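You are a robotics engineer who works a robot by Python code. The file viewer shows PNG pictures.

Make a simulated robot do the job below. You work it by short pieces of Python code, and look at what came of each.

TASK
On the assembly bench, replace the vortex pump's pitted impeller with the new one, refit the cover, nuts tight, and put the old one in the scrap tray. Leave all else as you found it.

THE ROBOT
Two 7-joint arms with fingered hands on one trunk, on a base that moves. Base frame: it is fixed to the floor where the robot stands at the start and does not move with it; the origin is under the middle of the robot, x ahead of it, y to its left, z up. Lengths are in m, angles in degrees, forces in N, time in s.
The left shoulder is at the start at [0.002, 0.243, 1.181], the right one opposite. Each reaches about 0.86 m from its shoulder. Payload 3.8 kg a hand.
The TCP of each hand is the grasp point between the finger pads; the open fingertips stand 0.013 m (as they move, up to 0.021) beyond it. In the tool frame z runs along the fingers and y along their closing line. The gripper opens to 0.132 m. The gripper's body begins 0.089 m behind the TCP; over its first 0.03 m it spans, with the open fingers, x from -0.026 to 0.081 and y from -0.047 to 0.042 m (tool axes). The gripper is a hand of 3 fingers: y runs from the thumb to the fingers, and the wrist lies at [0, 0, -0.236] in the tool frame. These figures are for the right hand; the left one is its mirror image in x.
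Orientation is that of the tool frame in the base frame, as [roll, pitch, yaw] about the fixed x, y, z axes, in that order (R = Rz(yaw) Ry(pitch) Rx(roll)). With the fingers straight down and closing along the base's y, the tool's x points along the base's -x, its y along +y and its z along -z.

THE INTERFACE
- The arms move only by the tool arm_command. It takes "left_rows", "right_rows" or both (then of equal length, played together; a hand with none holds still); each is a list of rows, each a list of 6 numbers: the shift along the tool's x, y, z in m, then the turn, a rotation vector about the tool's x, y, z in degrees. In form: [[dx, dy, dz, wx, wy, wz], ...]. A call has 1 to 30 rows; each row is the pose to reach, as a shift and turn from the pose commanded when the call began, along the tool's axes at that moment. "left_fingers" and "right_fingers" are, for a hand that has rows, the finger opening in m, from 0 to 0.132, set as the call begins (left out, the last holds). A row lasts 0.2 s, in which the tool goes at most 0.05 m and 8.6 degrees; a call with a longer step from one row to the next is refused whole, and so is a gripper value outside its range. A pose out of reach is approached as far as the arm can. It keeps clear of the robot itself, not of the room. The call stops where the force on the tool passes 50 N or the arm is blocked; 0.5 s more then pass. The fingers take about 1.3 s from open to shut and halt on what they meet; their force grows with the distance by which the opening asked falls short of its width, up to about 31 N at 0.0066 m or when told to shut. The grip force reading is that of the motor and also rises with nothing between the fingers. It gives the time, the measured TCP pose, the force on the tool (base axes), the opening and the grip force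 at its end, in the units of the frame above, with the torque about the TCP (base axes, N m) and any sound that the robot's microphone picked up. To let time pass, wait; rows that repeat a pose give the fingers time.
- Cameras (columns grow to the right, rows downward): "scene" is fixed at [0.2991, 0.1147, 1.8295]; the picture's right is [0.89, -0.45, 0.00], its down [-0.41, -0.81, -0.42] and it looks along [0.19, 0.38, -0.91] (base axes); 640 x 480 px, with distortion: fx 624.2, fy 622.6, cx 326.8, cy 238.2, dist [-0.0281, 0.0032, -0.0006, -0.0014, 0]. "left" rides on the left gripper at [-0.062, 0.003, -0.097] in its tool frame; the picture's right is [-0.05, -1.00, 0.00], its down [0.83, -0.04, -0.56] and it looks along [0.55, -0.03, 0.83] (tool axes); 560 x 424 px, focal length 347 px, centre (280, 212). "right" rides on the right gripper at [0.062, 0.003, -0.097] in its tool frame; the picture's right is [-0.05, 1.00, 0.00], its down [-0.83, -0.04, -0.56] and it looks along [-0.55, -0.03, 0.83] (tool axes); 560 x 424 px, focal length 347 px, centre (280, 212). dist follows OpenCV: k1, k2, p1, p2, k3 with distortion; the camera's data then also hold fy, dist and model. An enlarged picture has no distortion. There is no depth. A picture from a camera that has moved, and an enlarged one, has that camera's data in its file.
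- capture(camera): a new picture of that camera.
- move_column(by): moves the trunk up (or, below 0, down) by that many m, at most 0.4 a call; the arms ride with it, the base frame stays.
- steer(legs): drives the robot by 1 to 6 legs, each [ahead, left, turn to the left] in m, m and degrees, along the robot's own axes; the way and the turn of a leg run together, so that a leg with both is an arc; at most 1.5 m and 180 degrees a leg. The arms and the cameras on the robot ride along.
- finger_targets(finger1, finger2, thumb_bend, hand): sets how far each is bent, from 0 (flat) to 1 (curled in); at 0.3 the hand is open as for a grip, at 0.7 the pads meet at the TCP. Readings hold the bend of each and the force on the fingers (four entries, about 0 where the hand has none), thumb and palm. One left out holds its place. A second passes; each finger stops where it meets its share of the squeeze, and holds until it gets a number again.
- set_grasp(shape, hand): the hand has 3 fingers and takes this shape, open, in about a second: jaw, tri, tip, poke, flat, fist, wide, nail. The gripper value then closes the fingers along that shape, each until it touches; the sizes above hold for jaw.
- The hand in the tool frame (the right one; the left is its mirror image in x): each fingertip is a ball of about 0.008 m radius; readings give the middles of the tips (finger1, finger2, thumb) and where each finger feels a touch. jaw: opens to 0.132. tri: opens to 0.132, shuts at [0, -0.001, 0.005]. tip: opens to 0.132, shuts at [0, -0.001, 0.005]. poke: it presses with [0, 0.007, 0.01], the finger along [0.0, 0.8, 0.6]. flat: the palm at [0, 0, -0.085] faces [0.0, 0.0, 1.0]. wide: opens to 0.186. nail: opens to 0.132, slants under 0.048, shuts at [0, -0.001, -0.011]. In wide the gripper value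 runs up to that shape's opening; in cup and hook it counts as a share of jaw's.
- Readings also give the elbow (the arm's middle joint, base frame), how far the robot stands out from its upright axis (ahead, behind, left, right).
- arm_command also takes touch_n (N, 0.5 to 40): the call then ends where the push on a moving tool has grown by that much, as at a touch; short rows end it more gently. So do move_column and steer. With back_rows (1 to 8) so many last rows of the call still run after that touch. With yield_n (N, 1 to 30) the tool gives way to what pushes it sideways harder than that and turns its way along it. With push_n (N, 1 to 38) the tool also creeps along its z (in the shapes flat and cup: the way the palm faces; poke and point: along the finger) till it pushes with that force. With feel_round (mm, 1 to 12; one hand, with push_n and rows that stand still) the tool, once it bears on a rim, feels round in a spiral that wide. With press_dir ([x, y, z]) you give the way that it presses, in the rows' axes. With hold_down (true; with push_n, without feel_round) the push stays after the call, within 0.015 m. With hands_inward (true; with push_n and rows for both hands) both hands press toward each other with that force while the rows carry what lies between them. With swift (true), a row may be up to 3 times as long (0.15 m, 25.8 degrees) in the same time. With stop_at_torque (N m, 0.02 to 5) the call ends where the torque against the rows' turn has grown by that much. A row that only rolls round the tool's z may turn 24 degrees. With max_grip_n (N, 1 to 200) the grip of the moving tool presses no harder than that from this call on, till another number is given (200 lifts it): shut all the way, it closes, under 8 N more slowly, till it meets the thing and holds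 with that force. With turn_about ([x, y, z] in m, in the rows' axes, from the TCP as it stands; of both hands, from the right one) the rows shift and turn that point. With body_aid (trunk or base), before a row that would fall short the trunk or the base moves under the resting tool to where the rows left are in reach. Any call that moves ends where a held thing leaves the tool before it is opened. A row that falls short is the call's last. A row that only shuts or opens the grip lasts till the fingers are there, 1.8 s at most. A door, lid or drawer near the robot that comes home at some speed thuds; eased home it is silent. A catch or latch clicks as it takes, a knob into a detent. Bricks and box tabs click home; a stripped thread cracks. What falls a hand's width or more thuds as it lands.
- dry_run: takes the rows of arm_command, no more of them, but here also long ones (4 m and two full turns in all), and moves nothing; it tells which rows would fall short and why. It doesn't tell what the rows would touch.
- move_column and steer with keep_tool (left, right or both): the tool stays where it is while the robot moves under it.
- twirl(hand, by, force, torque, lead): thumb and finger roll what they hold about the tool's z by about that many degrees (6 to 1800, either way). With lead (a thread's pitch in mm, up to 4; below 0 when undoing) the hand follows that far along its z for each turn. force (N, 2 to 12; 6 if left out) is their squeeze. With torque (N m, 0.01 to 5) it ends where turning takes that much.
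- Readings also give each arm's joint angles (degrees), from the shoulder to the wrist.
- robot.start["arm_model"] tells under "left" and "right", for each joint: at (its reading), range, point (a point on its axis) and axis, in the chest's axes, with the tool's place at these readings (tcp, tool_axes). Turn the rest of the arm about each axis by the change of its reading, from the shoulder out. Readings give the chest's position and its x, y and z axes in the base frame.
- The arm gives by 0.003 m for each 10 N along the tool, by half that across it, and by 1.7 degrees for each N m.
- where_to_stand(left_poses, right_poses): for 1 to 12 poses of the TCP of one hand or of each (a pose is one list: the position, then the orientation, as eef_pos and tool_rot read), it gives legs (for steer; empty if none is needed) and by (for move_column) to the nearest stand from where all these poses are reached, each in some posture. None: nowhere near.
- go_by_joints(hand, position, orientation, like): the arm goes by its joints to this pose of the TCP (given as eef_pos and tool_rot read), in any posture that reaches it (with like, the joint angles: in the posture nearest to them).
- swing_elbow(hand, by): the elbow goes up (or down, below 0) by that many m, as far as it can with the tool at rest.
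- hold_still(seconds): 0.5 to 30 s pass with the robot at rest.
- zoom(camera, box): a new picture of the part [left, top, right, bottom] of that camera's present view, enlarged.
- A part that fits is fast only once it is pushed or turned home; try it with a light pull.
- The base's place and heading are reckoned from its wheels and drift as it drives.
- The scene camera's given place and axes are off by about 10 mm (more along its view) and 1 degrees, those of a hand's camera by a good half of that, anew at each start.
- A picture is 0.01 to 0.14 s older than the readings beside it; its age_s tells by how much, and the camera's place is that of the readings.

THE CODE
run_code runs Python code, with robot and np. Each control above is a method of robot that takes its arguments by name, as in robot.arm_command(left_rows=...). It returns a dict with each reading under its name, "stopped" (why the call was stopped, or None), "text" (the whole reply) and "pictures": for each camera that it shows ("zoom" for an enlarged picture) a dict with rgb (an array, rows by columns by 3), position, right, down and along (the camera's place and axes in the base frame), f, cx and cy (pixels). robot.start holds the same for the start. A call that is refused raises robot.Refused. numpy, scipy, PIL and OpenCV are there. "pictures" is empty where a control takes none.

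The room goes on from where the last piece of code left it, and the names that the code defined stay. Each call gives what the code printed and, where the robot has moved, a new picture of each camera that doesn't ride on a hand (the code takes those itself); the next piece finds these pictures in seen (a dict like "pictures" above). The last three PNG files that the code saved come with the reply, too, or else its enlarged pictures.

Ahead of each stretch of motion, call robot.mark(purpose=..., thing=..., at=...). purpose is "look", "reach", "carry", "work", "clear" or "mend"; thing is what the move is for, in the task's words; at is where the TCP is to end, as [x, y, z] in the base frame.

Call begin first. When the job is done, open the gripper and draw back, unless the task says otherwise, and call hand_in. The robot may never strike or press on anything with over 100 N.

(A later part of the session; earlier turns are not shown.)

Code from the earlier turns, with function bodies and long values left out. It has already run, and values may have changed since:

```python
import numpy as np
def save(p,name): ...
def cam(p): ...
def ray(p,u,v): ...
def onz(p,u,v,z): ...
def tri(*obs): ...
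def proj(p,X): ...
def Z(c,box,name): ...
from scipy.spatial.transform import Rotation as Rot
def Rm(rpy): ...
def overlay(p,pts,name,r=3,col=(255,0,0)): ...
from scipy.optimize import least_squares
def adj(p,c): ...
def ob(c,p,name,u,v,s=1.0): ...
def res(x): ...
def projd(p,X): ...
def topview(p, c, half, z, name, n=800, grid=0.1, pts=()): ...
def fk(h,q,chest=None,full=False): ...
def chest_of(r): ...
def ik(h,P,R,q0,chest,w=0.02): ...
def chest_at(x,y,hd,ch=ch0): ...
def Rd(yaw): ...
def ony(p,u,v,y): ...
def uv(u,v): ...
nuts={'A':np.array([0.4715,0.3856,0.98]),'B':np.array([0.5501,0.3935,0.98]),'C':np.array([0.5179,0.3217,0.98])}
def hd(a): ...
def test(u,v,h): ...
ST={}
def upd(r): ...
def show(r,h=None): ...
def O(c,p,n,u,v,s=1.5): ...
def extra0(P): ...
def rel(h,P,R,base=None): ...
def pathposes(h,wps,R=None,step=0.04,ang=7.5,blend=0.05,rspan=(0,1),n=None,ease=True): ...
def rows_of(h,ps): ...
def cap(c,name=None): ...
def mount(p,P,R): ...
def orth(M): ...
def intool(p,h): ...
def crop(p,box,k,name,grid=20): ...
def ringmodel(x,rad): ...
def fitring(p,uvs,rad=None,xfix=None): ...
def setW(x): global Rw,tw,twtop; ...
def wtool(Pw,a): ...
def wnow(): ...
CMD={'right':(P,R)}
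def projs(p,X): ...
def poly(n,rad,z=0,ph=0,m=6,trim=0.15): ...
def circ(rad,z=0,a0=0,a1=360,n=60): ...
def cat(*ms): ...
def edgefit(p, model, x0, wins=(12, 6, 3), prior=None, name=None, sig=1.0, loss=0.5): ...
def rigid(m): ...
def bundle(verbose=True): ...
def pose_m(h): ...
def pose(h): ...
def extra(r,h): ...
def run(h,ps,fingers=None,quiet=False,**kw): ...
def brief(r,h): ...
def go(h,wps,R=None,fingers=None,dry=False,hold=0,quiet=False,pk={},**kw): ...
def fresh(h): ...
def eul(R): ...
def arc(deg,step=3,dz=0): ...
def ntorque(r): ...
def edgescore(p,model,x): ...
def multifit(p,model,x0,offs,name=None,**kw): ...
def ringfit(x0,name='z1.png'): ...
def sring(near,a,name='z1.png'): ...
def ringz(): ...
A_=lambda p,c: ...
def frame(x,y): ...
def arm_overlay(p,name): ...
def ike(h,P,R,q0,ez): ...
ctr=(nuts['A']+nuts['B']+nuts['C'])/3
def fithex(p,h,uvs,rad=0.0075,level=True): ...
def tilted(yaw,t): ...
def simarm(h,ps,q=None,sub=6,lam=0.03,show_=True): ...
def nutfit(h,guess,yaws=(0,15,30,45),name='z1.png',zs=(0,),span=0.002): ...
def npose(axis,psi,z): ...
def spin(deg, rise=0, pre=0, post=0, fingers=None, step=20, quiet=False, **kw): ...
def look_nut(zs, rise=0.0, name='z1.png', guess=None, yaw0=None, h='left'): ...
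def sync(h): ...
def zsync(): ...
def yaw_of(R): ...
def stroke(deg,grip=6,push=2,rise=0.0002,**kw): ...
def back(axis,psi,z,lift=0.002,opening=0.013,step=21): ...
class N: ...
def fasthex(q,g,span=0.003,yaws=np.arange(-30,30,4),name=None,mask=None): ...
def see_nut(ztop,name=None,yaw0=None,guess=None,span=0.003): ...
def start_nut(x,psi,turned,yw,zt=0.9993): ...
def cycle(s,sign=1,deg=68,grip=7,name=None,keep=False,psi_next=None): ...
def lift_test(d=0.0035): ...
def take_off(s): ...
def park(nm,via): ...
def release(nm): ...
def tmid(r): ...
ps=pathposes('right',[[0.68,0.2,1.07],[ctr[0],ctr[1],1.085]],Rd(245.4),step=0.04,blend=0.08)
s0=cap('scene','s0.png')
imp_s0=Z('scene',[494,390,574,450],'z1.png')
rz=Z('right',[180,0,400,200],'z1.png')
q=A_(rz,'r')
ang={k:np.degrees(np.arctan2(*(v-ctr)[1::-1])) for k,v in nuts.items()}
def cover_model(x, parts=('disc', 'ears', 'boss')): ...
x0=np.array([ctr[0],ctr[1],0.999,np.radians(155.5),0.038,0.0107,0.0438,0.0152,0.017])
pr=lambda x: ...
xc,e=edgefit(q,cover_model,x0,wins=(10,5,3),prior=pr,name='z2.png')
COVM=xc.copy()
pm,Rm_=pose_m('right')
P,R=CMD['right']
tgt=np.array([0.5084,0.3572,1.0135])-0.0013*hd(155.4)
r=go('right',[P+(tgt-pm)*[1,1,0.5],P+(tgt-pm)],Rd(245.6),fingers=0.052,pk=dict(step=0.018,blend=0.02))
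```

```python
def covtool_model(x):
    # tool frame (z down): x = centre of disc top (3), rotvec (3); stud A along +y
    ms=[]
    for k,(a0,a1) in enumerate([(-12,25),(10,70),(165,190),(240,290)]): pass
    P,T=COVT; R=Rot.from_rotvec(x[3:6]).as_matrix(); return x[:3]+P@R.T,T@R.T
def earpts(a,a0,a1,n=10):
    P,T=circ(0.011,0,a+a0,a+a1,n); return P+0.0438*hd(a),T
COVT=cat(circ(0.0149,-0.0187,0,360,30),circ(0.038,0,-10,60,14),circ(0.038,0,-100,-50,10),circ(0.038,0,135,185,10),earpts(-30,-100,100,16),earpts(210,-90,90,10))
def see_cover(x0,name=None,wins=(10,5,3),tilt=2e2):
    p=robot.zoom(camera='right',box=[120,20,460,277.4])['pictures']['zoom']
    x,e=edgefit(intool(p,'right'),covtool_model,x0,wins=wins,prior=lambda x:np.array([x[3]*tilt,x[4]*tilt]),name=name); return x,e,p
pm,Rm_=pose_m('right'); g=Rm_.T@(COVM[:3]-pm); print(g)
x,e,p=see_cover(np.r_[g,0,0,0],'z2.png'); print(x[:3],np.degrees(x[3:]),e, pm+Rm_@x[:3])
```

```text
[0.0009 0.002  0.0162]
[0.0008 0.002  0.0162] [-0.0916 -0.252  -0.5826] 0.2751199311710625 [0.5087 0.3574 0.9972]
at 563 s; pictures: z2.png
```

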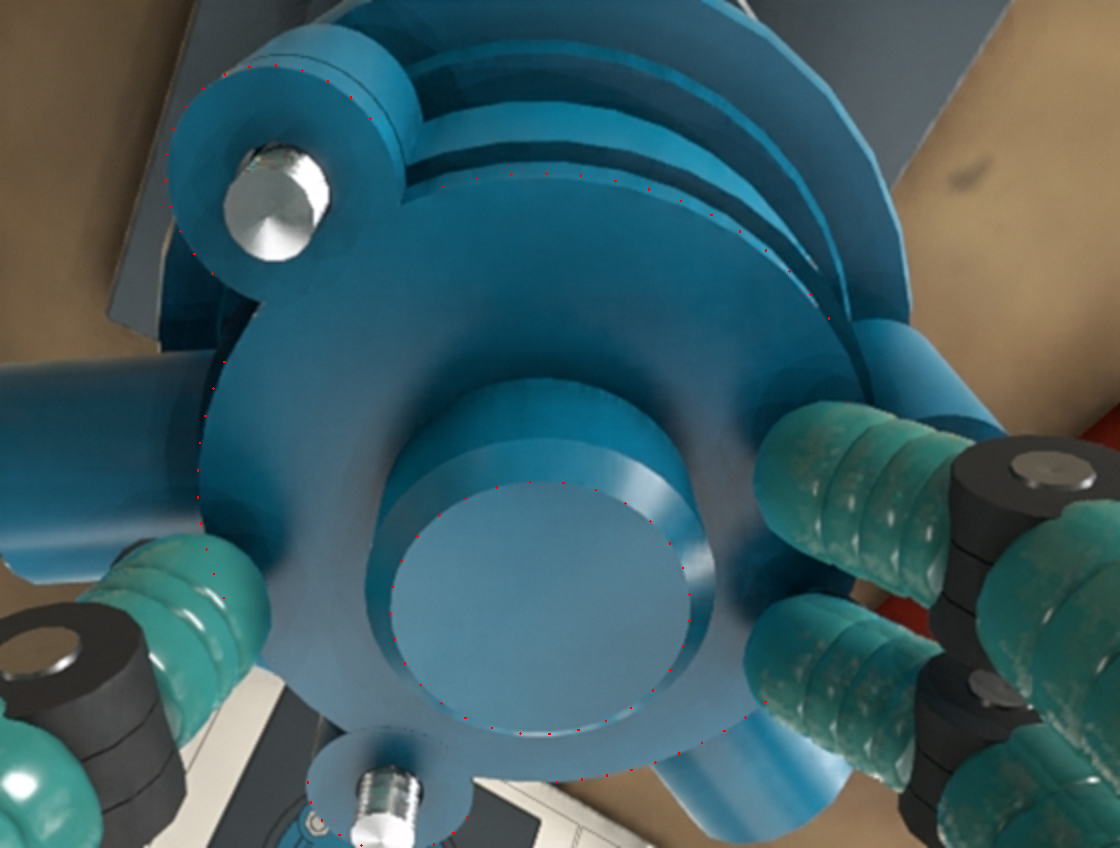

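```python
P,R=CMD['right']; P2=P+R@np.array([0.0006,0.0004,0])
robot.mark(purpose='reach',thing='cover',at=list(map(float,P2)))
r=run('right',[(P2,R)]*4,fingers=0.0,max_grip_n=14); print(r['right_fingertips'],r.get('right_touch'))
x,e,p=see_cover(x,'z2.png'); print(x[:3],np.degrees(x[3:]),e); COV_G=x.copy(); COV_POSE=fresh('right'); COV_POSEm=pose_m('right'); print(COV_POSE)
```

```text
stopped: None | t 565.3
 pos [0.5108, 0.3562, 1.0129] rot [179.9, -0.3, -114.4] F [-0.4, 0.1, 0.0] T [0.06, -0.02, 0.01] w 0.0286 gf 9.5 ff [4.1, 4.7, 0.1, 0.0, 8.3, 0.0] q [130.9, 5.6, -104.0, 65.0, 132.9, -70.6, -59.1]
  > right_mean force [-0.24, 1.02, 0.16]
[[0.0126, 0.0235, 0.005], [-0.011, 0.0216, 0.0051], [-0.0001, -0.0206, 0.0042]] [[0.0103, 0.0179, 0.0049], [-0.0094, 0.0182, 0.0052], [0.0004, -0.0154, 0.0045]]
[0.0002 0.0017 0.017 ] [-0.1291 -0.2003 -0.6931] 0.354238425344772
(array([0.5102, 0.3564, 1.0143]), array([[-0.413 , -0.9107, -0.002 ],
       [-0.9107,  0.413 , -0.0009],
       [ 0.0017,  0.0014, -1.    ]]))
at 565 s; pictures: scene, z2.png
```

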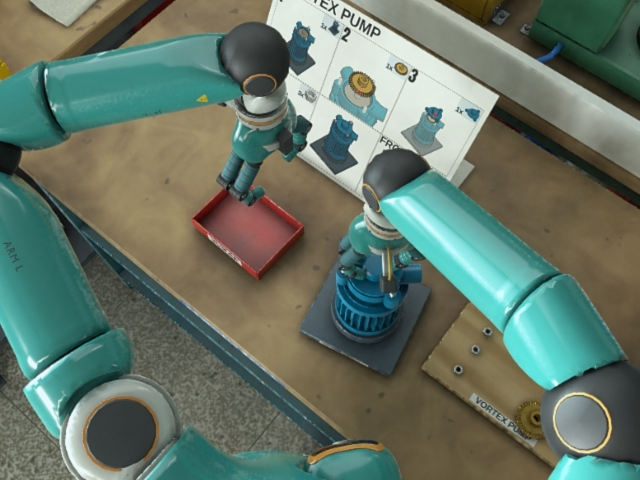

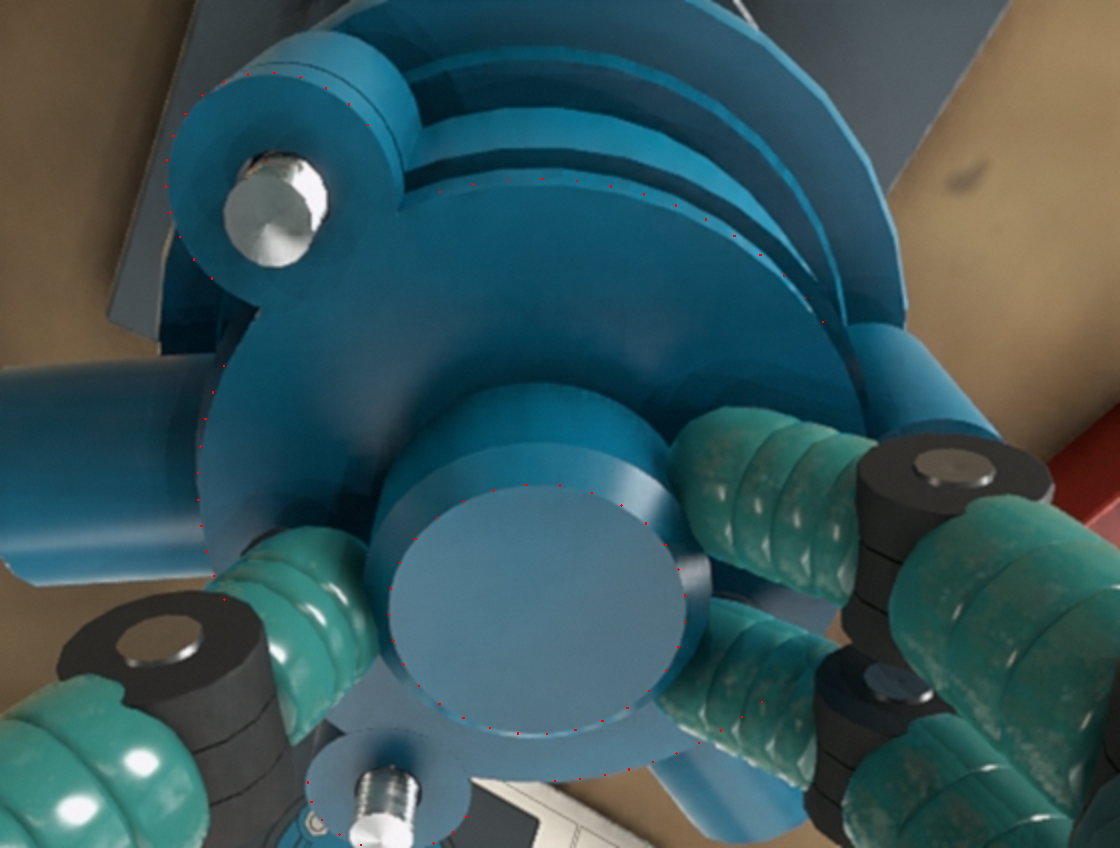

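```python
P,R=CMD['right']; COV_CMD=(P.copy(),R.copy())
robot.mark(purpose='work',thing='cover',at=list(map(float,P+[0,0,0.03])))
r=go('right',[P+[0,0,0.012]],R,pk=dict(step=0.003,ease=False),touch_n=12); print(r['right_fingertips'],r.get('right_touch'))
x,e,p=see_cover(x,'z2.png'); print(x[:3],np.degrees(x[3:]),e); Z('left',[200,240,400,391],'z1.png')
```

```text
stopped: None | t 566.6
 pos [0.5106, 0.3544, 1.026] rot [179.9, -0.2, -114.3] F [-1.1, 1.2, -3.2] T [0.03, 0.06, 0.07] w 0.025 gf 13.7 ff [5.8, 6.5, 0.1, 0.0, 10.0, 0.0] q [131.6, 6.4, -103.1, 65.0, 133.0, -71.9, -59.3]
[[0.0122, 0.0222, 0.0047], [-0.0116, 0.02, 0.0055], [-0.0002, -0.0171, 0.0029]] [[0.0113, 0.0186, 0.0051], [-0.0094, 0.0185, 0.008], [-0.0002, -0.015, 0.0029]]
[0.0004 0.002  0.0177] [-0.0201 -1.3511  0.2061] 0.5406339335115669
at 567 s; pictures: scene, z2.png, z1.png
```

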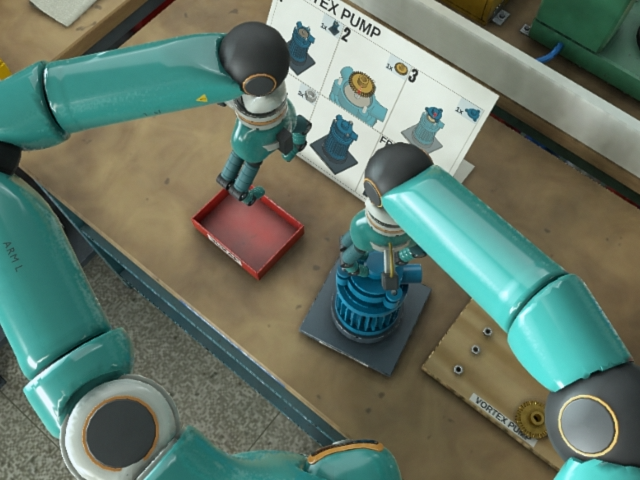

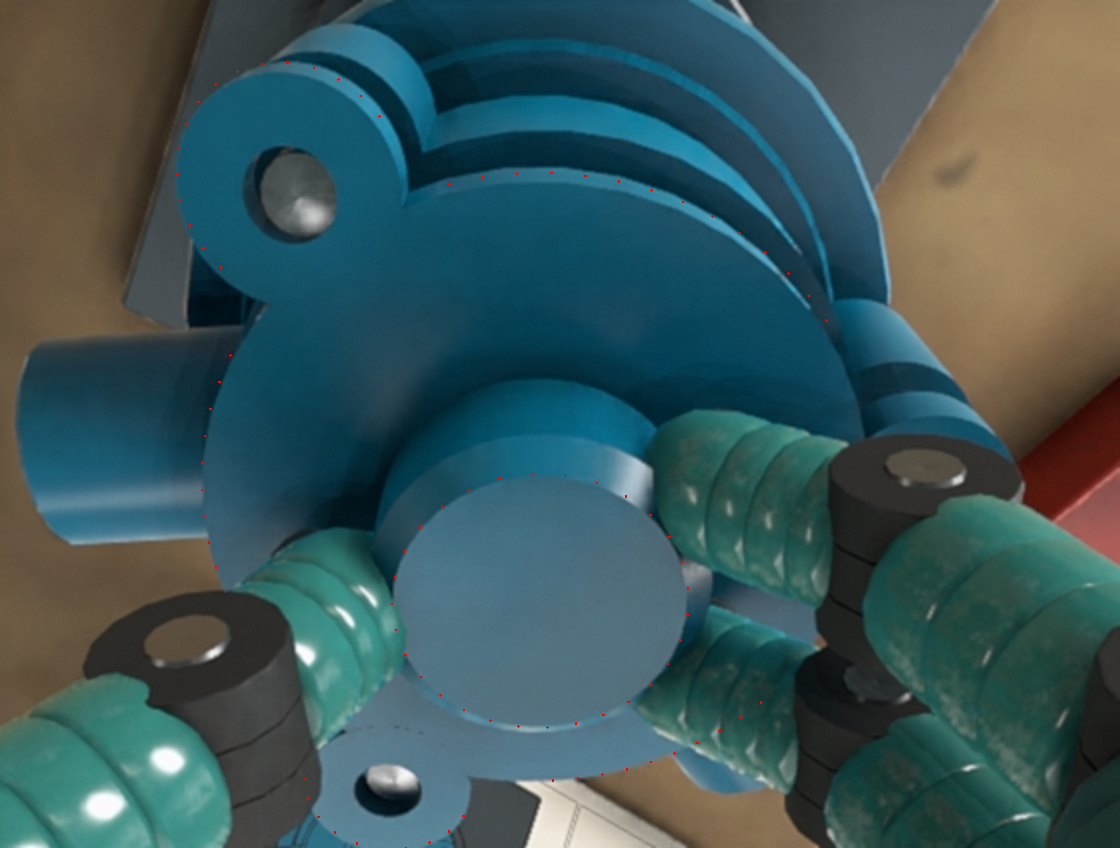

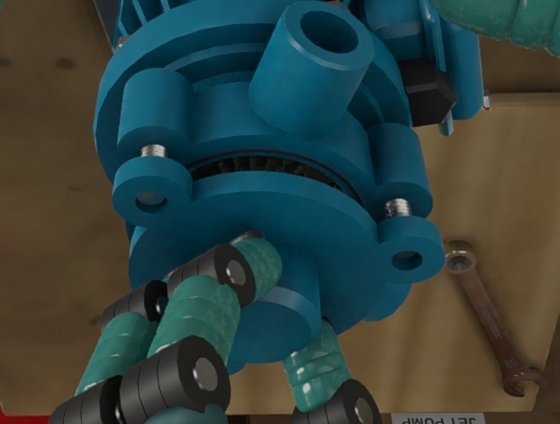

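```python
topview(A_(s0,'s'),[0.66,0.2],0.26,0.808,'z1.png',grid=0.05)
print(ST['chest'] if 'chest' in ST else [k for k in ST])
for k in ST:
    if 'chest' in k or 'elbow' in k: print(k,ST[k])
print(robot.start['arm_model']['right'])
```

```text
['stopped', 'time', 'left_eef_pos', 'left_tool_rot', 'left_wrist_force', 'left_ft_torque', 'left_grip_width', 'left_grasp_force', 'left_shape', 'left_bend', 'left_finger forces', 'left_fingertips', 'left_joint angles', 'left_elbow', 'right_eef_pos', 'right_tool_rot', 'right_wrist_force', 'right_ft_torque', 'right_grip_width', 'right_grasp_force', 'right_shape', 'right_bend', 'right_finger forces', 'right_fingertips', 'right_joint angles', 'right_elbow', 'trunk travel left (down, up)', 'robot x, y, heading', 'stands out', 'chest position', 'chest axes', 'arm_model', "right joints allow a turn about the tool's z of", 'right_touch', 'stopped in row 7 (right hand)', 'left_mean force', 'right_mean force', 'heard', 'the right forearm leant on something, up to 20 N', 'stops so far', 'stopped in row 8 (right hand)', "left joints allow a turn about the tool's z of", 'left_touch', 'fingers rolled', 'strokes', 'stopped in row 6 (right hand)', 'stopped in row 5 (left hand)', 'stopped in row 7 (left hand)']
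left_elbow [0.1379, 0.5699, 1.2901]
right_elbow [0.5217, 0.0657, 1.3346]
chest position [0.2115, 0.0278, 1.1791]
chest axes [[0.9074, 0.3937, -0.1468], [-0.398, 0.9174, -0.0003], [0.1346, 0.0587, 0.9892]]
{'at': [112.08, 30.92, -60.04, 89.55, 108.44, -105.43, -2.47], 'range': [[-66.0, 170.0], [-23.0, 147.0], [-147.0, 147.0], [2.0, 144.0], [-164.0, 164.0], [-115.0, 115.0], [-172.0, 172.0]], 'point': [[0.02, -0.1739, 0.0], [0.0389, -0.2346, 0.0268], [0.126, -0.2461, 0.0673], [0.3292, -0.2445, 0.1698], [0.3568, -0.1565, 0.2079], [0.3588, 0.0383, 0.2626], [0.3655, 0.0384, 0.208]], 'axis': [[0.0, -0.9553, 0.2955], [0.3758, -0.2738, -0.8853], [0.9002, -0.1189, 0.419], [-0.4355, -0.2393, 0.8678], [0.0101, 0.9627, 0.2705], [0.9917, -0.0444, 0.121], [0.1211, 0.0012, -0.9926]], 'slides': [False, False, False, False, False, False, False], 'tcp': [0.3875, 0.0386, 0.028], 'tool_axes': [[-0.9926, 0.0013, -0.1211], [0.0012, 1.0, 0.0014], [0.1211, 0.0012, -0.9926]]}
at 567 s; pictures: z1.png
```

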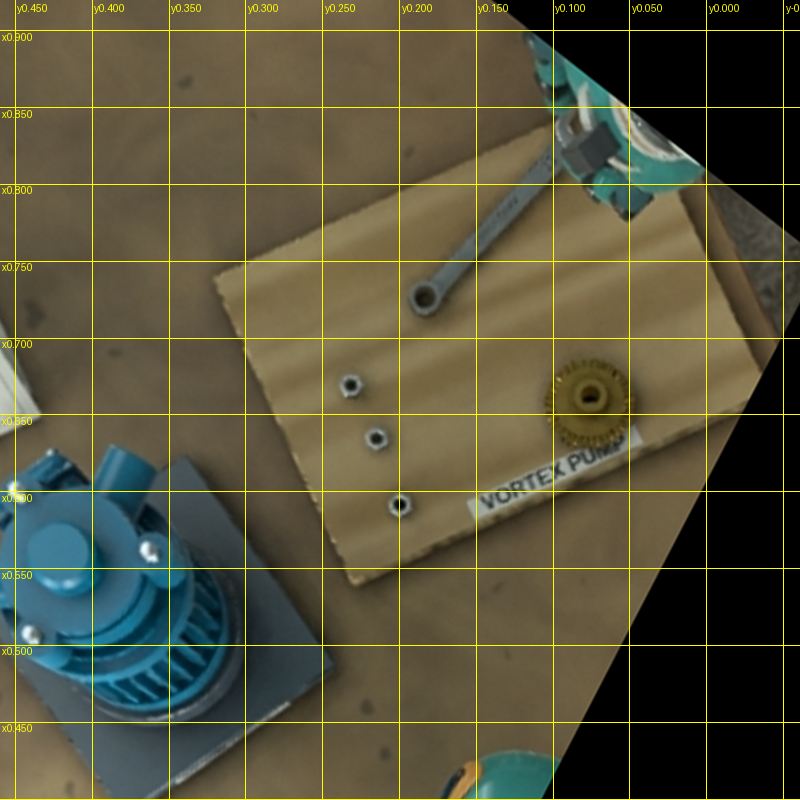

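```python
topview(A_(s0,'s'),[0.5,0.2],0.2,0.795,'z1.png',grid=0.05,pts=[(0.505,0.15)])
```

```text
at 567 s; pictures: z1.png
```

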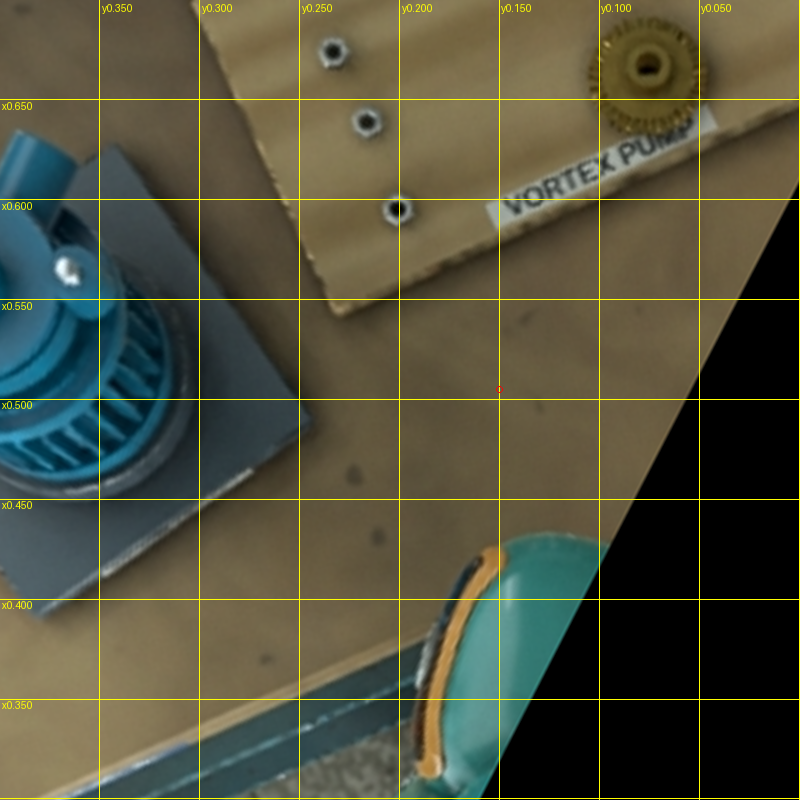

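```python
CSP=np.array([0.503,0.165,0.845])
P,R=CMD['right']
ps=pathposes('right',[P+[0,0,0.045],[0.505,0.19,1.06],CSP+[0,0,0.06],CSP],Rd(235),step=0.035,blend=0.06,rspan=(0.15,0.9))
print(len(ps)); print(robot.dry_run(right_rows=rows_of('right',ps))['text']); 
for p_,_ in ps: print(p_)
o=simarm('right',ps)
```

```text
14
every row is in reach
right fingertips at the last pose, as now bent (base frame): [[0.478, 0.168, 0.844], [0.494, 0.187, 0.844], [0.518, 0.155, 0.846]]
[0.5099 0.3548 1.0376]
[0.5094 0.3395 1.0618]
[0.5085 0.3078 1.0655]
[0.5075 0.2758 1.0643]
[0.5066 0.2438 1.0624]
[0.5056 0.2132 1.0535]
[0.5048 0.1908 1.0312]
[0.5042 0.1805 1.001 ]
[0.5038 0.1754 0.9694]
[0.5034 0.1706 0.9377]
[0.5031 0.1667 0.9058]
[0.503  0.165  0.8739]
[0.503 0.165 0.853]
[0.503 0.165 0.845]
[ 133.    7. -102.   65.  134.  -73.  -60.] elbow [0.519 0.063 1.343] err 0.0
[ 135.   11. -101.   69.  134.  -74.  -59.] elbow [0.523 0.047 1.362] err 0.0
[ 136.   17. -102.   79.  134.  -71.  -56.] elbow [0.535 0.02  1.382] err 0.0
[ 138.   22. -103.   88.  133.  -68.  -52.] elbow [ 0.544 -0.006  1.397] err 0.0
[ 139.   27. -104.   97.  133.  -65.  -49.] elbow [ 0.551 -0.032  1.41 ] err 0.0
[ 140.   32. -106.  105.  131.  -61.  -46.] elbow [ 0.556 -0.054  1.418] err 0.0
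[ 139.   33. -108.  111.  128.  -57.  -43.] elbow [ 0.562 -0.063  1.417] err 0.0
[ 138.   32. -111.  114.  125.  -52.  -39.] elbow [ 0.566 -0.058  1.41 ] err 0.0
[ 137.   30. -114.  115.  121.  -47.  -35.] elbow [ 0.569 -0.046  1.399] err 0.0
[ 135.   27. -118.  116.  118.  -42.  -32.] elbow [ 0.571 -0.032  1.387] err 0.0
[ 133.   24. -121.  116.  114.  -38.  -27.] elbow [ 0.571 -0.015  1.372] err 0.0
[ 131.   20. -124.  115.  110.  -34.  -23.] elbow [0.571 0.002 1.354] err 0.0
[ 129.   18. -126.  114.  108.  -31.  -21.] elbow [0.57  0.014 1.341] err 0.0
[ 129.   17. -127.  113.  107.  -31.  -20.] elbow [0.57  0.018 1.336] err 0.0
at 567 s; pictures: scene
```

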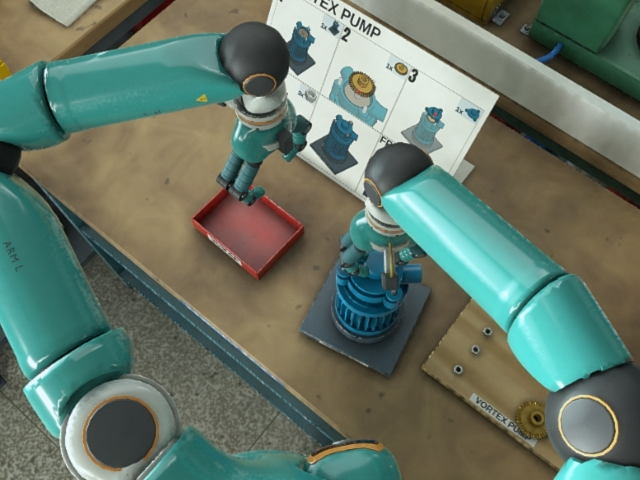

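```python
P,R=CMD['right']
pre=[(P+[0,0,0.005],R),(P+[0,0,0.015],R),(P+[0,0,0.03],R)]
keep=CMD['right']; CMD['right']=pre[-1]
ps=pre+pathposes('right',[P+[0,0,0.055],[0.505,0.185,1.06],CSP+[0,0,0.06],CSP],R,step=0.033,blend=0.06); CMD['right']=keep
robot.mark(purpose='carry',thing='cover',at=[0.503,0.165,0.822])
r=run('right',ps); print(r['right_fingertips'],r.get('right_touch'),r['right_elbow'])
x,e,p=see_cover(x,'z2.png'); print(x[:3],np.degrees(x[3:]),e); old_l=Z('left',[225,260,375,374],'z1.png'); old_s=Z('scene',[320,220,440,310],'z3.png')
```

```text
stopped: None | t 570.4
 pos [0.5021, 0.1649, 0.8464] rot [179.9, -0.1, -114.6] F [0.9, -0.6, -2.3] T [0.01, 0.01, 0.04] w 0.0249 gf 14.2 ff [5.9, 6.4, 0.0, 0.0, 10.8, 0.0] q [125.8, 18.0, -124.3, 112.9, 103.6, -33.9, -29.4]
[[0.0122, 0.0222, 0.0047], [-0.0116, 0.02, 0.0055], [-0.0002, -0.0171, 0.0029]] [[0.0102, 0.0187, 0.0045], [-0.0093, 0.017, 0.0072], [0.0007, -0.0148, 0.0022]] [0.5822, 0.0122, 1.3255]
[-0.0001  0.0015  0.0186] [ 0.9597 -1.0827  1.2142] 0.2171170972934487
at 570 s; pictures: scene, z2.png, z1.png, z3.png
```

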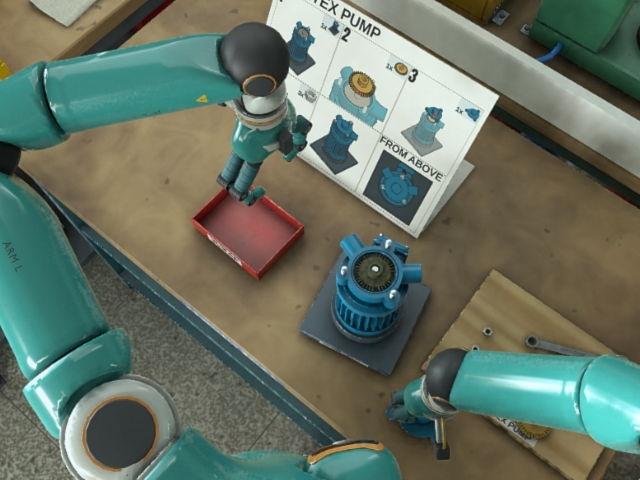

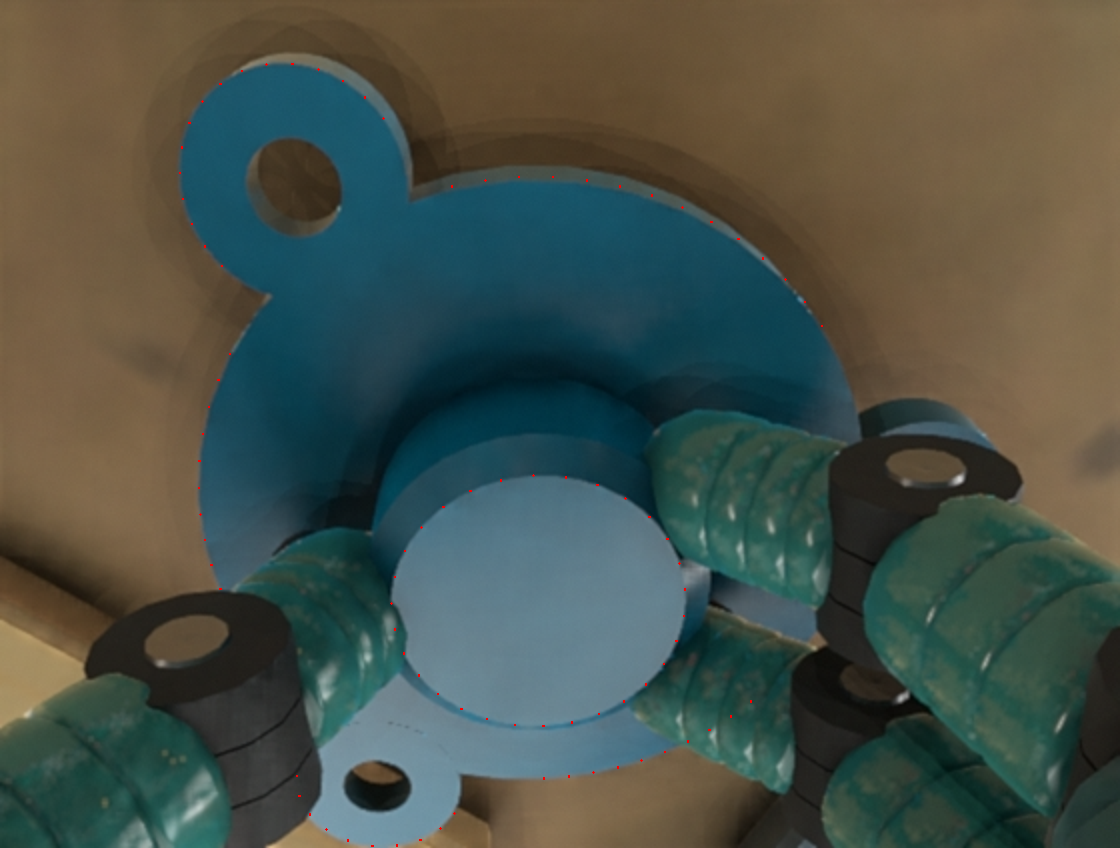

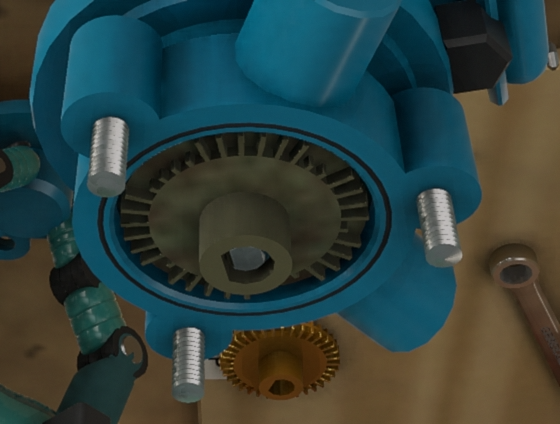

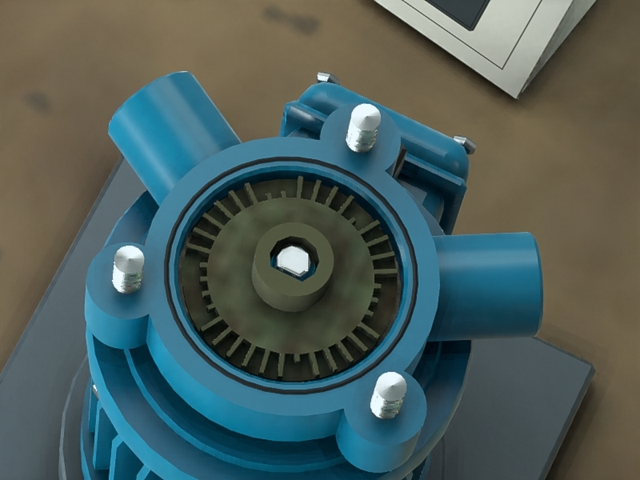

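```python
P,R=CMD['right']
r=go('right',[P+[0,0,-0.032]],R,pk=dict(step=0.004,ease=False),touch_n=3.0); print(r['right_fingertips'],r.get('right_touch'))
x,e,p=see_cover(x,'z2.png'); print(x[:3],np.degrees(x[3:]),e)
```

```text
stopped: stopped in row 9 (right hand): the force on the tool changed by as much as was asked; the commanded pose now lies on the row's line, as far along as the tool got | t 572.7
 pos [0.5039, 0.1642, 0.8234] rot [179.9, -0.1, -114.5] F [0.5, -0.5, -2.6] T [0.04, 0.01, 0.02] w 0.024 gf 13.6 ff [6.5, 6.2, 0.0, 0.1, 11.1, 0.0] q [123.9, 15.5, -126.6, 111.2, 101.2, -31.5, -27.8]
[[0.0127, 0.0208, 0.0052], [-0.0116, 0.0191, 0.0045], [-0.0003, -0.0187, 0.003]] [[0.0107, 0.0183, 0.0059], [-0.0091, 0.017, 0.008], [0.0008, -0.0143, 0.0036]]
[0.0001 0.0009 0.0186] [ 0.0238 -0.444   1.4044] 0.23637185187660067
at 573 s; pictures: scene, z2.png
```

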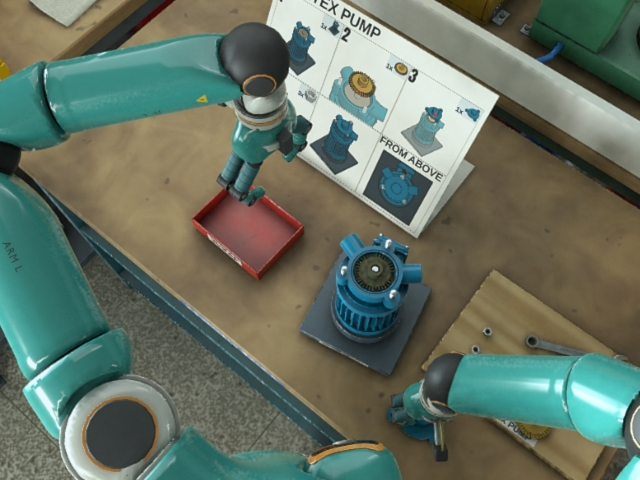

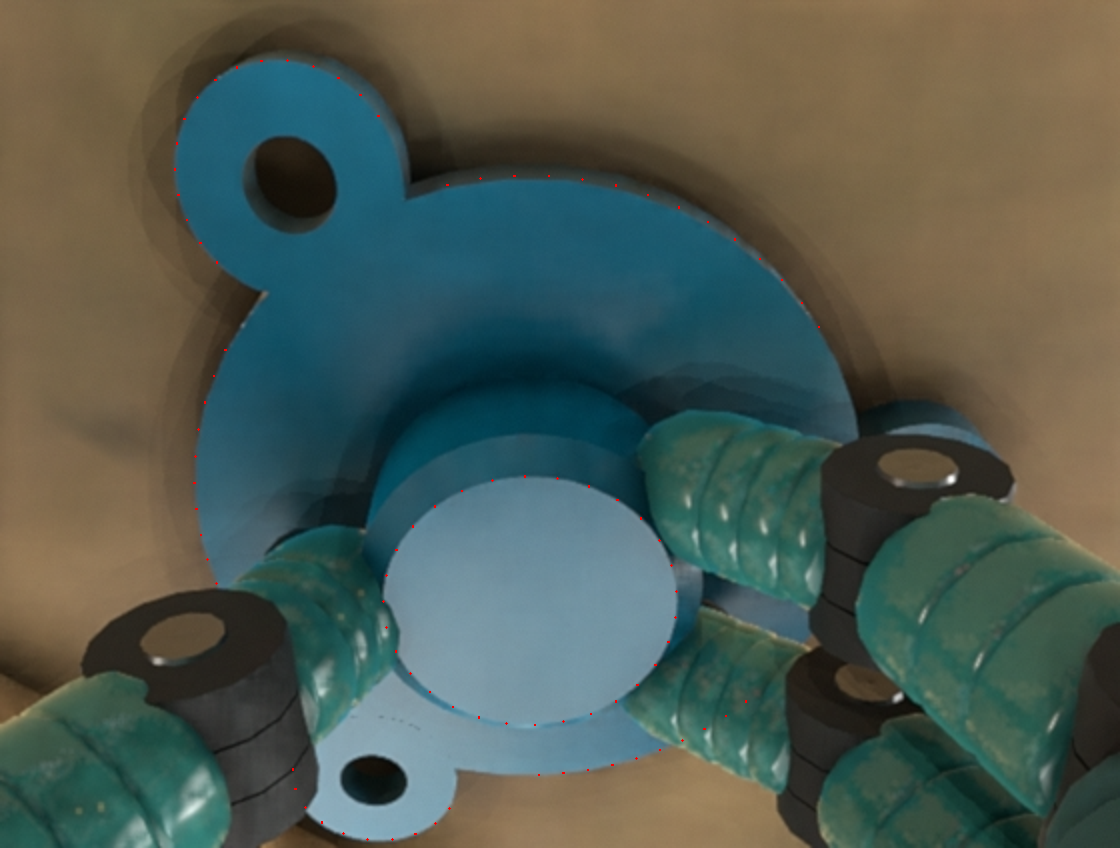

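```python
os_=Z('scene',[350,250,400,287.5],'z1.png'); ol=Z('left',[245,290,340,362],'z2.png')
sN=cap('scene'); topview(A_(sN,'s'),[0.42,0.53],0.22,0.795,'z3.png',grid=0.05)
```

```text
at 573 s; pictures: z1.png, z2.png, z3.png
```

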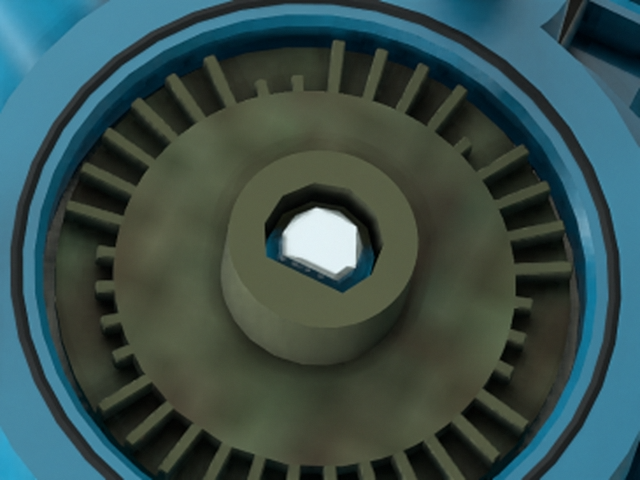

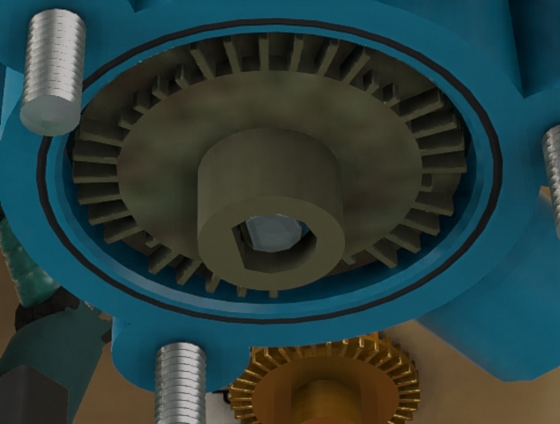

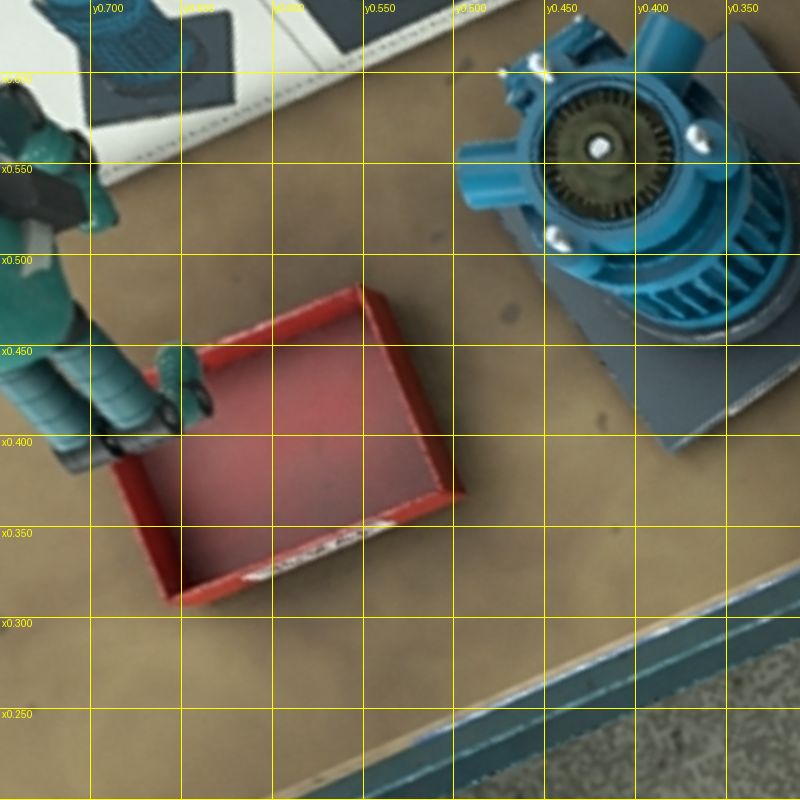

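```python
ql=A_(ol,'l'); qs=A_(os_,'s')
# by hand: points in the left zoom
def fit_circle_pts(q,pts,z):
    X=np.array([onz(q,u,v,z) for u,v in pts]); 
    so=least_squares(lambda x:np.linalg.norm(X[:,:2]-x[:2],axis=1)-x[2],np.r_[X[:,:2].mean(0),0.02]); return so.x
def cmodel(R,z,c):
    def f(x):
        P,T=circ(x[2],z,0,360,48); return P+[x[0],x[1],0],T
    return f
def cen(q,R,z,c0,wins=(8,4)):
    x,e=edgefit(q,cmodel(R,z,None),np.r_[c0,R],wins=wins); return x,e
hubL=fit_circle_pts(ql,[(198,240),(271,194),(345,240),(271,290)],1.0); hubS=fit_circle_pts(qs,[(227,235),(322,150),(418,238),(322,327)],1.0)
discL=fit_circle_pts(ql,[(119,175),(271,70),(423,170),(190,258)],0.988); discS=fit_circle_pts(qs,[(113,275),(315,91),(515,275),(315,465)],0.988)
orL=fit_circle_pts(ql,[(41,170),(271,20),(498,170),(271,320)],0.989); orS=fit_circle_pts(qs,[(17,275),(615,280),(360,3),(520,462)],0.989)
for nm,a,b,z in[('hub',hubL,hubS,1.0),('disc',discL,discS,0.988),('oring',orL,orS,0.989)]:
    xl,el=cen(ql,a[2],z,a[:2]); xs,es=cen(qs,b[2],z,b[:2])
    ul=proj(ql,[xl[0],xl[1],z]); us=proj(qs,[xs[0],xs[1],z])
    print(nm,xl,el,xs,es,tri((ql,*ul),(qs,*us)))
a,b=onz(qs,266,257,1.0),onz(qs,343,293,1.0); d=b-a; print('flat S',np.degrees(np.arctan2(d[1],d[0])),np.linalg.norm(d))
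a,b=onz(ql,233,228,1.0),onz(ql,246,269,1.0); d=b-a; print('flat L',np.degrees(np.arctan2(d[1],d[0])),np.linalg.norm(d))
qn=A_(imp_s0,'s'); a,b=onz(qn,312,214,0.827),onz(qn,341,256,0.827); d=b-a; print('new',np.degrees(np.arctan2(d[1],d[0])),np.linalg.norm(d))
```

```text
hub [0.506  0.3563 0.0104] 0.08300716368167255 [0.508  0.3581 0.0105] 0.14560443447757435 (array([0.5066, 0.3575, 1.0011]), [np.float64(0.0011577516774361769), np.float64(0.0011577516774362489)])
disc [0.506  0.3563 0.0223] 0.2575458931151945 [0.508  0.3581 0.0225] 0.21184812807386783 (array([0.5066, 0.3575, 0.9892]), [np.float64(0.0011397786842444844), np.float64(0.0011397786842444139)])
oring [0.5064 0.3567 0.0333] 0.46635934096550624 [0.5086 0.359  0.0332] 0.667001047647753 (array([0.507 , 0.3582, 0.9905]), [np.float64(0.0012272889048486986), np.float64(0.0012272889048487307)])
flat S -53.89920946646863 0.009377718283188178
flat L -54.844974010625954 0.009225467576054504
new -87.01171725283226 0.009290101838195407
at 573 s; pictures: none, as the robot has not moved
```

```python
def run2(pl,pr,fl=None,fr=None,quiet=False,**kw):
    n=max(len(pl),len(pr)); pl=pl+[pl[-1]]*(n-len(pl)); pr=pr+[pr[-1]]*(n-len(pr))
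    a=dict(left_rows=rows_of('left',pl),right_rows=rows_of('right',pr))
    if fl is not None: a['left_fingers']=fl
    if fr is not None: a['right_fingers']=fr
    r=upd(robot.arm_command(**a,**kw))
    if r['stopped'] is None: CMD['left']=pl[-1]; CMD['right']=pr[-1]
    else: sync('left'); sync('right')
    if not quiet: brief(r,'left'); brief(r,'right')
    return r
def chain(h,pre,wps,R=None,**pk):
    keep=CMD[h]; CMD[h]=pre[-1]; out=pre+pathposes(h,wps,R,**pk); CMD[h]=keep; return out
print(CMD['right'][0],pose_m('right')[0],fresh('right')[0]); print(CMD['left'][0],pose_m('left')[0],fresh('left')[0])
NEW=np.array([0.656,0.076,0.827])
P,R=CMD['right']
psR=chain('right',[(P-[0,0,0.0008],R)]*3+[(P+[0,0,0.008],R)],[P+[0,0,0.07],NEW+[0,0,0.065]],Rd(213),step=0.03,blend=0.035,rspan=(0.15,0.95))
print(len(psR),robot.dry_run(right_rows=rows_of('right',psR))['text']); o=simarm('right',psR)
psL=pathposes('left',[[0.505,0.36,1.075],[0.506,0.357,1.055]],Rd(245.5),step=0.03,blend=0.03,n=len(psR)-2)
print(len(psL),robot.dry_run(left_rows=rows_of('left',psL))['text']); o=simarm('left',psL)
```

```text
[0.503  0.165  0.8234] [0.5039 0.1642 0.8234] [0.5044 0.1661 0.8222]
[0.425 0.515 1.085] [0.4269 0.5147 1.0842] [0.426  0.5167 1.0841]
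14 every row is in reach
right fingertips at the last pose, as now bent (base frame): [[0.635, 0.087, 0.888], [0.656, 0.099, 0.888], [0.666, 0.06, 0.889]]
[ 124.   15. -127.  111.  101.  -31.  -27.] elbow [0.579 0.022 1.311] err 0.0
[ 124.   15. -127.  111.  101.  -31.  -27.] elbow [0.579 0.022 1.311] err 0.0
[ 124.   15. -127.  111.  101.  -31.  -27.] elbow [0.579 0.022 1.311] err 0.0
[ 125.   16. -126.  112.  102.  -32.  -28.] elbow [0.579 0.018 1.318] err 0.0
[ 126.   18. -125.  113.  103.  -33.  -29.] elbow [0.579 0.012 1.326] err 0.0
[ 128.   21. -123.  115.  107.  -35.  -31.] elbow [ 0.579 -0.002  1.345] err 0.0
[ 130.   25. -123.  116.  109.  -37.  -31.] elbow [ 0.584 -0.022  1.359] err 0.0
[ 129.   29. -125.  116.  110.  -37.  -31.] elbow [ 0.593 -0.041  1.361] err 0.0
[ 129.   32. -127.  116.  111.  -37.  -30.] elbow [ 0.602 -0.058  1.361] err 0.0
[ 128.   35. -129.  115.  112.  -37.  -30.] elbow [ 0.609 -0.075  1.36 ] err 0.0
[ 127.   38. -131.  113.  113.  -38.  -31.] elbow [ 0.616 -0.092  1.357] err 0.0
[ 126.   41. -132.  111.  114.  -38.  -31.] elbow [ 0.621 -0.109  1.354] err 0.0
[ 125.   42. -133.  110.  115.  -39.  -32.] elbow [ 0.625 -0.119  1.352] err 0.0
[ 125.   43. -133.  110.  115.  -40.  -34.] elbow [ 0.627 -0.124  1.35 ] err 0.0
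12 every row is in reach
left fingertips at the last pose, as now bent (base frame): [[0.483, 0.383, 1.064], [0.473, 0.361, 1.063], [0.539, 0.344, 1.064]]
[ 95.  95. -71. 114. -71.  94.  36.] elbow [0.139 0.571 1.289] err 0.0
[ 96.  93. -71. 115. -71.  94.  35.] elbow [0.151 0.571 1.289] err 0.0
[ 96.  91. -70. 116. -71.  94.  34.] elbow [0.165 0.571 1.288] err 0.0
[ 97.  88. -70. 116. -71.  94.  33.] elbow [0.179 0.571 1.287] err 0.0
[ 97.  85. -70. 117. -71.  94.  32.] elbow [0.194 0.57  1.287] err 0.0
[ 98.  83. -70. 117. -71.  94.  30.] elbow [0.209 0.568 1.286] err 0.0
[ 98.  80. -69. 117. -71.  94.  29.] elbow [0.226 0.565 1.285] err 0.0
[ 99.  77. -69. 117. -72.  94.  27.] elbow [0.242 0.561 1.284] err 0.0
[ 99.  74. -69. 116. -72.  94.  26.] elbow [0.258 0.556 1.283] err 0.0
[ 99.  71. -69. 116. -73.  93.  24.] elbow [0.274 0.551 1.28 ] err 0.0
[ 98.  70. -70. 117. -74.  92.  22.] elbow [0.278 0.55  1.275] err 0.0
[ 98.  70. -70. 117. -74.  92.  21.] elbow [0.279 0.551 1.273] err 0.0
at 573 s; pictures: scene
```

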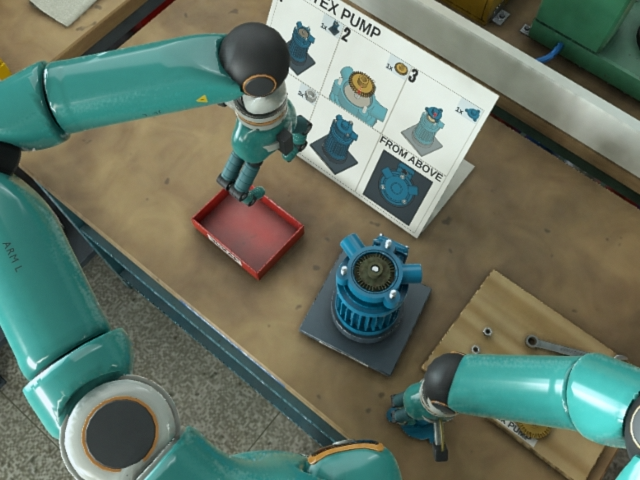

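```python
robot.mark(purpose='clear',thing='cover',at=list(map(float,psR[-1][0])))
r=run('right',psR,fingers=0.046); print(r['right_elbow'])
robot.mark(purpose='reach',thing='old impeller',at=[0.507,0.357,1.001])
r=upd(robot.set_grasp(shape='jaw',hand='left'))
psL=pathposes('left',[[0.500,0.368,1.075],[0.506,0.357,1.055]],Rd(245.5),step=0.035,blend=0.03)
r=run('left',psL,fingers=0.034); print(r['left_fingertips'])
l3=cap('left','l1.png'); r3=cap('right','r1.png')
```

```text
stopped: None | t 576.8
 pos [0.657, 0.0758, 0.8923] rot [179.8, -0.1, -147.1] F [0.5, 0.9, 0.8] T [0.03, 0.0, -0.01] w 0.046 gf 0.1 ff [0.0, 0.1, 0.1, 0.0, 0.0, 0.1] q [121.2, 46.6, -127.0, 109.8, 109.6, -44.4, -31.0]
[0.64, -0.1411, 1.3358]
stopped: None | t 579.9
 pos [0.5066, 0.3582, 1.053] rot [179.6, 0.3, -114.5] F [-0.1, -0.1, 0.4] T [-0.01, 0.0, -0.02] w 0.039 gf 3.8 ff [0.0, 0.0, 0.0, 0.0, 0.0, 0.0] q [97.9, 69.7, -69.7, 117.0, -74.7, 92.5, 21.6]
[[-0.0115, 0.0234, 0.0043], [0.0125, 0.0242, 0.0058], [0.0009, -0.0323, 0.0048]]
at 580 s; pictures: scene, l1.png, r1.png
```

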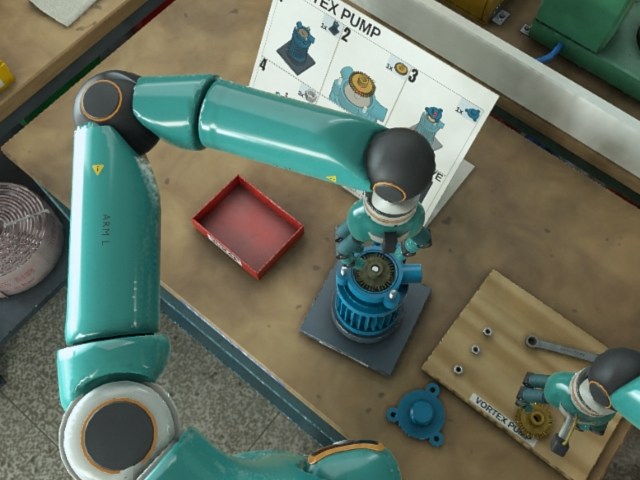

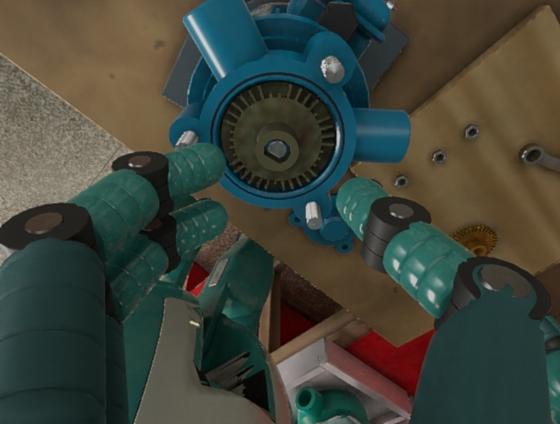

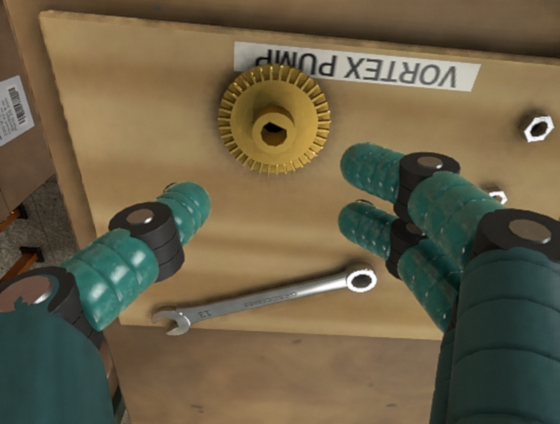

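```python
def imp_model_factory(flat=True,disc=(0,360)):
    # local frame: z down (as tool), origin hub top centre, flat's outward normal along +x
    ms=[circ(0.0105,0,0,360,36),circ(0.0224,0.012,disc[0],disc[1],40)]
    if flat:
        t=np.linspace(-0.0036,0.0036,12); ms.append((np.stack([0*t+0.0044,t,0*t],1),np.tile([0,1.,0],(12,1))))
    return rigid(cat(*ms))
IMPM=imp_model_factory()
def see_imp(h,x0,name=None,half=75,wins=(8,4,2),tilt=5e2,model=None):
    pp=robot.capture(camera=h)['pictures'][h]; u,v=proj(intool(pp,h),x0[:3]+[0,0,0.008])
    p=robot.zoom(camera=h,box=[u-half*1.32,v-half,u+half*1.32,v+half])['pictures']['zoom']
    def pr(x):
        zax=Rot.from_rotvec(x[3:6]).apply([0,0,1]); return zax[:2]*tilt
    x,e=edgefit(intool(p,h),model or IMPM,x0,wins=wins,prior=pr,name=name)
    Rl=Rot.from_rotvec(x[3:6]).as_matrix(); Pm,Rt=fresh(h)
    print(h,'tool',x[:3].round(4),'flat@tool %.1f'%np.degrees(np.arctan2(Rl[1,0],Rl[0,0])),'tilt',np.degrees(Rl[:2,2]).round(1),'e %.2f'%e,'| base',(Pm+Rt@x[:3]).round(4),'flat %.1f'%(yaw_of(Rt@Rl)%360))
    return x,p
def guess_imp(h,top,flat):
    Pm,Rt=fresh(h); return np.r_[Rt.T@(np.array(top)-Pm),Rot.from_matrix(Rt.T@Rd(flat)).as_rotvec()]
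xo,p=see_imp('left',guess_imp('left',[0.507,0.357,1.0],215.5),'z1.png')
xn,p=see_imp('right',guess_imp('right',NEW,183),'z2.png',wins=(14,8,4,2))
```

```text
left tool [ 0.001  -0.0008  0.0506] flat@tool 29.8 tilt [ 0. -0.] e 0.33 | base [0.507  0.3581 1.0032] flat 215.6
right tool [ 0.0008 -0.0018  0.0632] flat@tool 30.4 tilt [-0. -0.] e 0.13 | base [0.6559 0.0747 0.8295] flat 182.7
at 580 s; pictures: z1.png, z2.png
```

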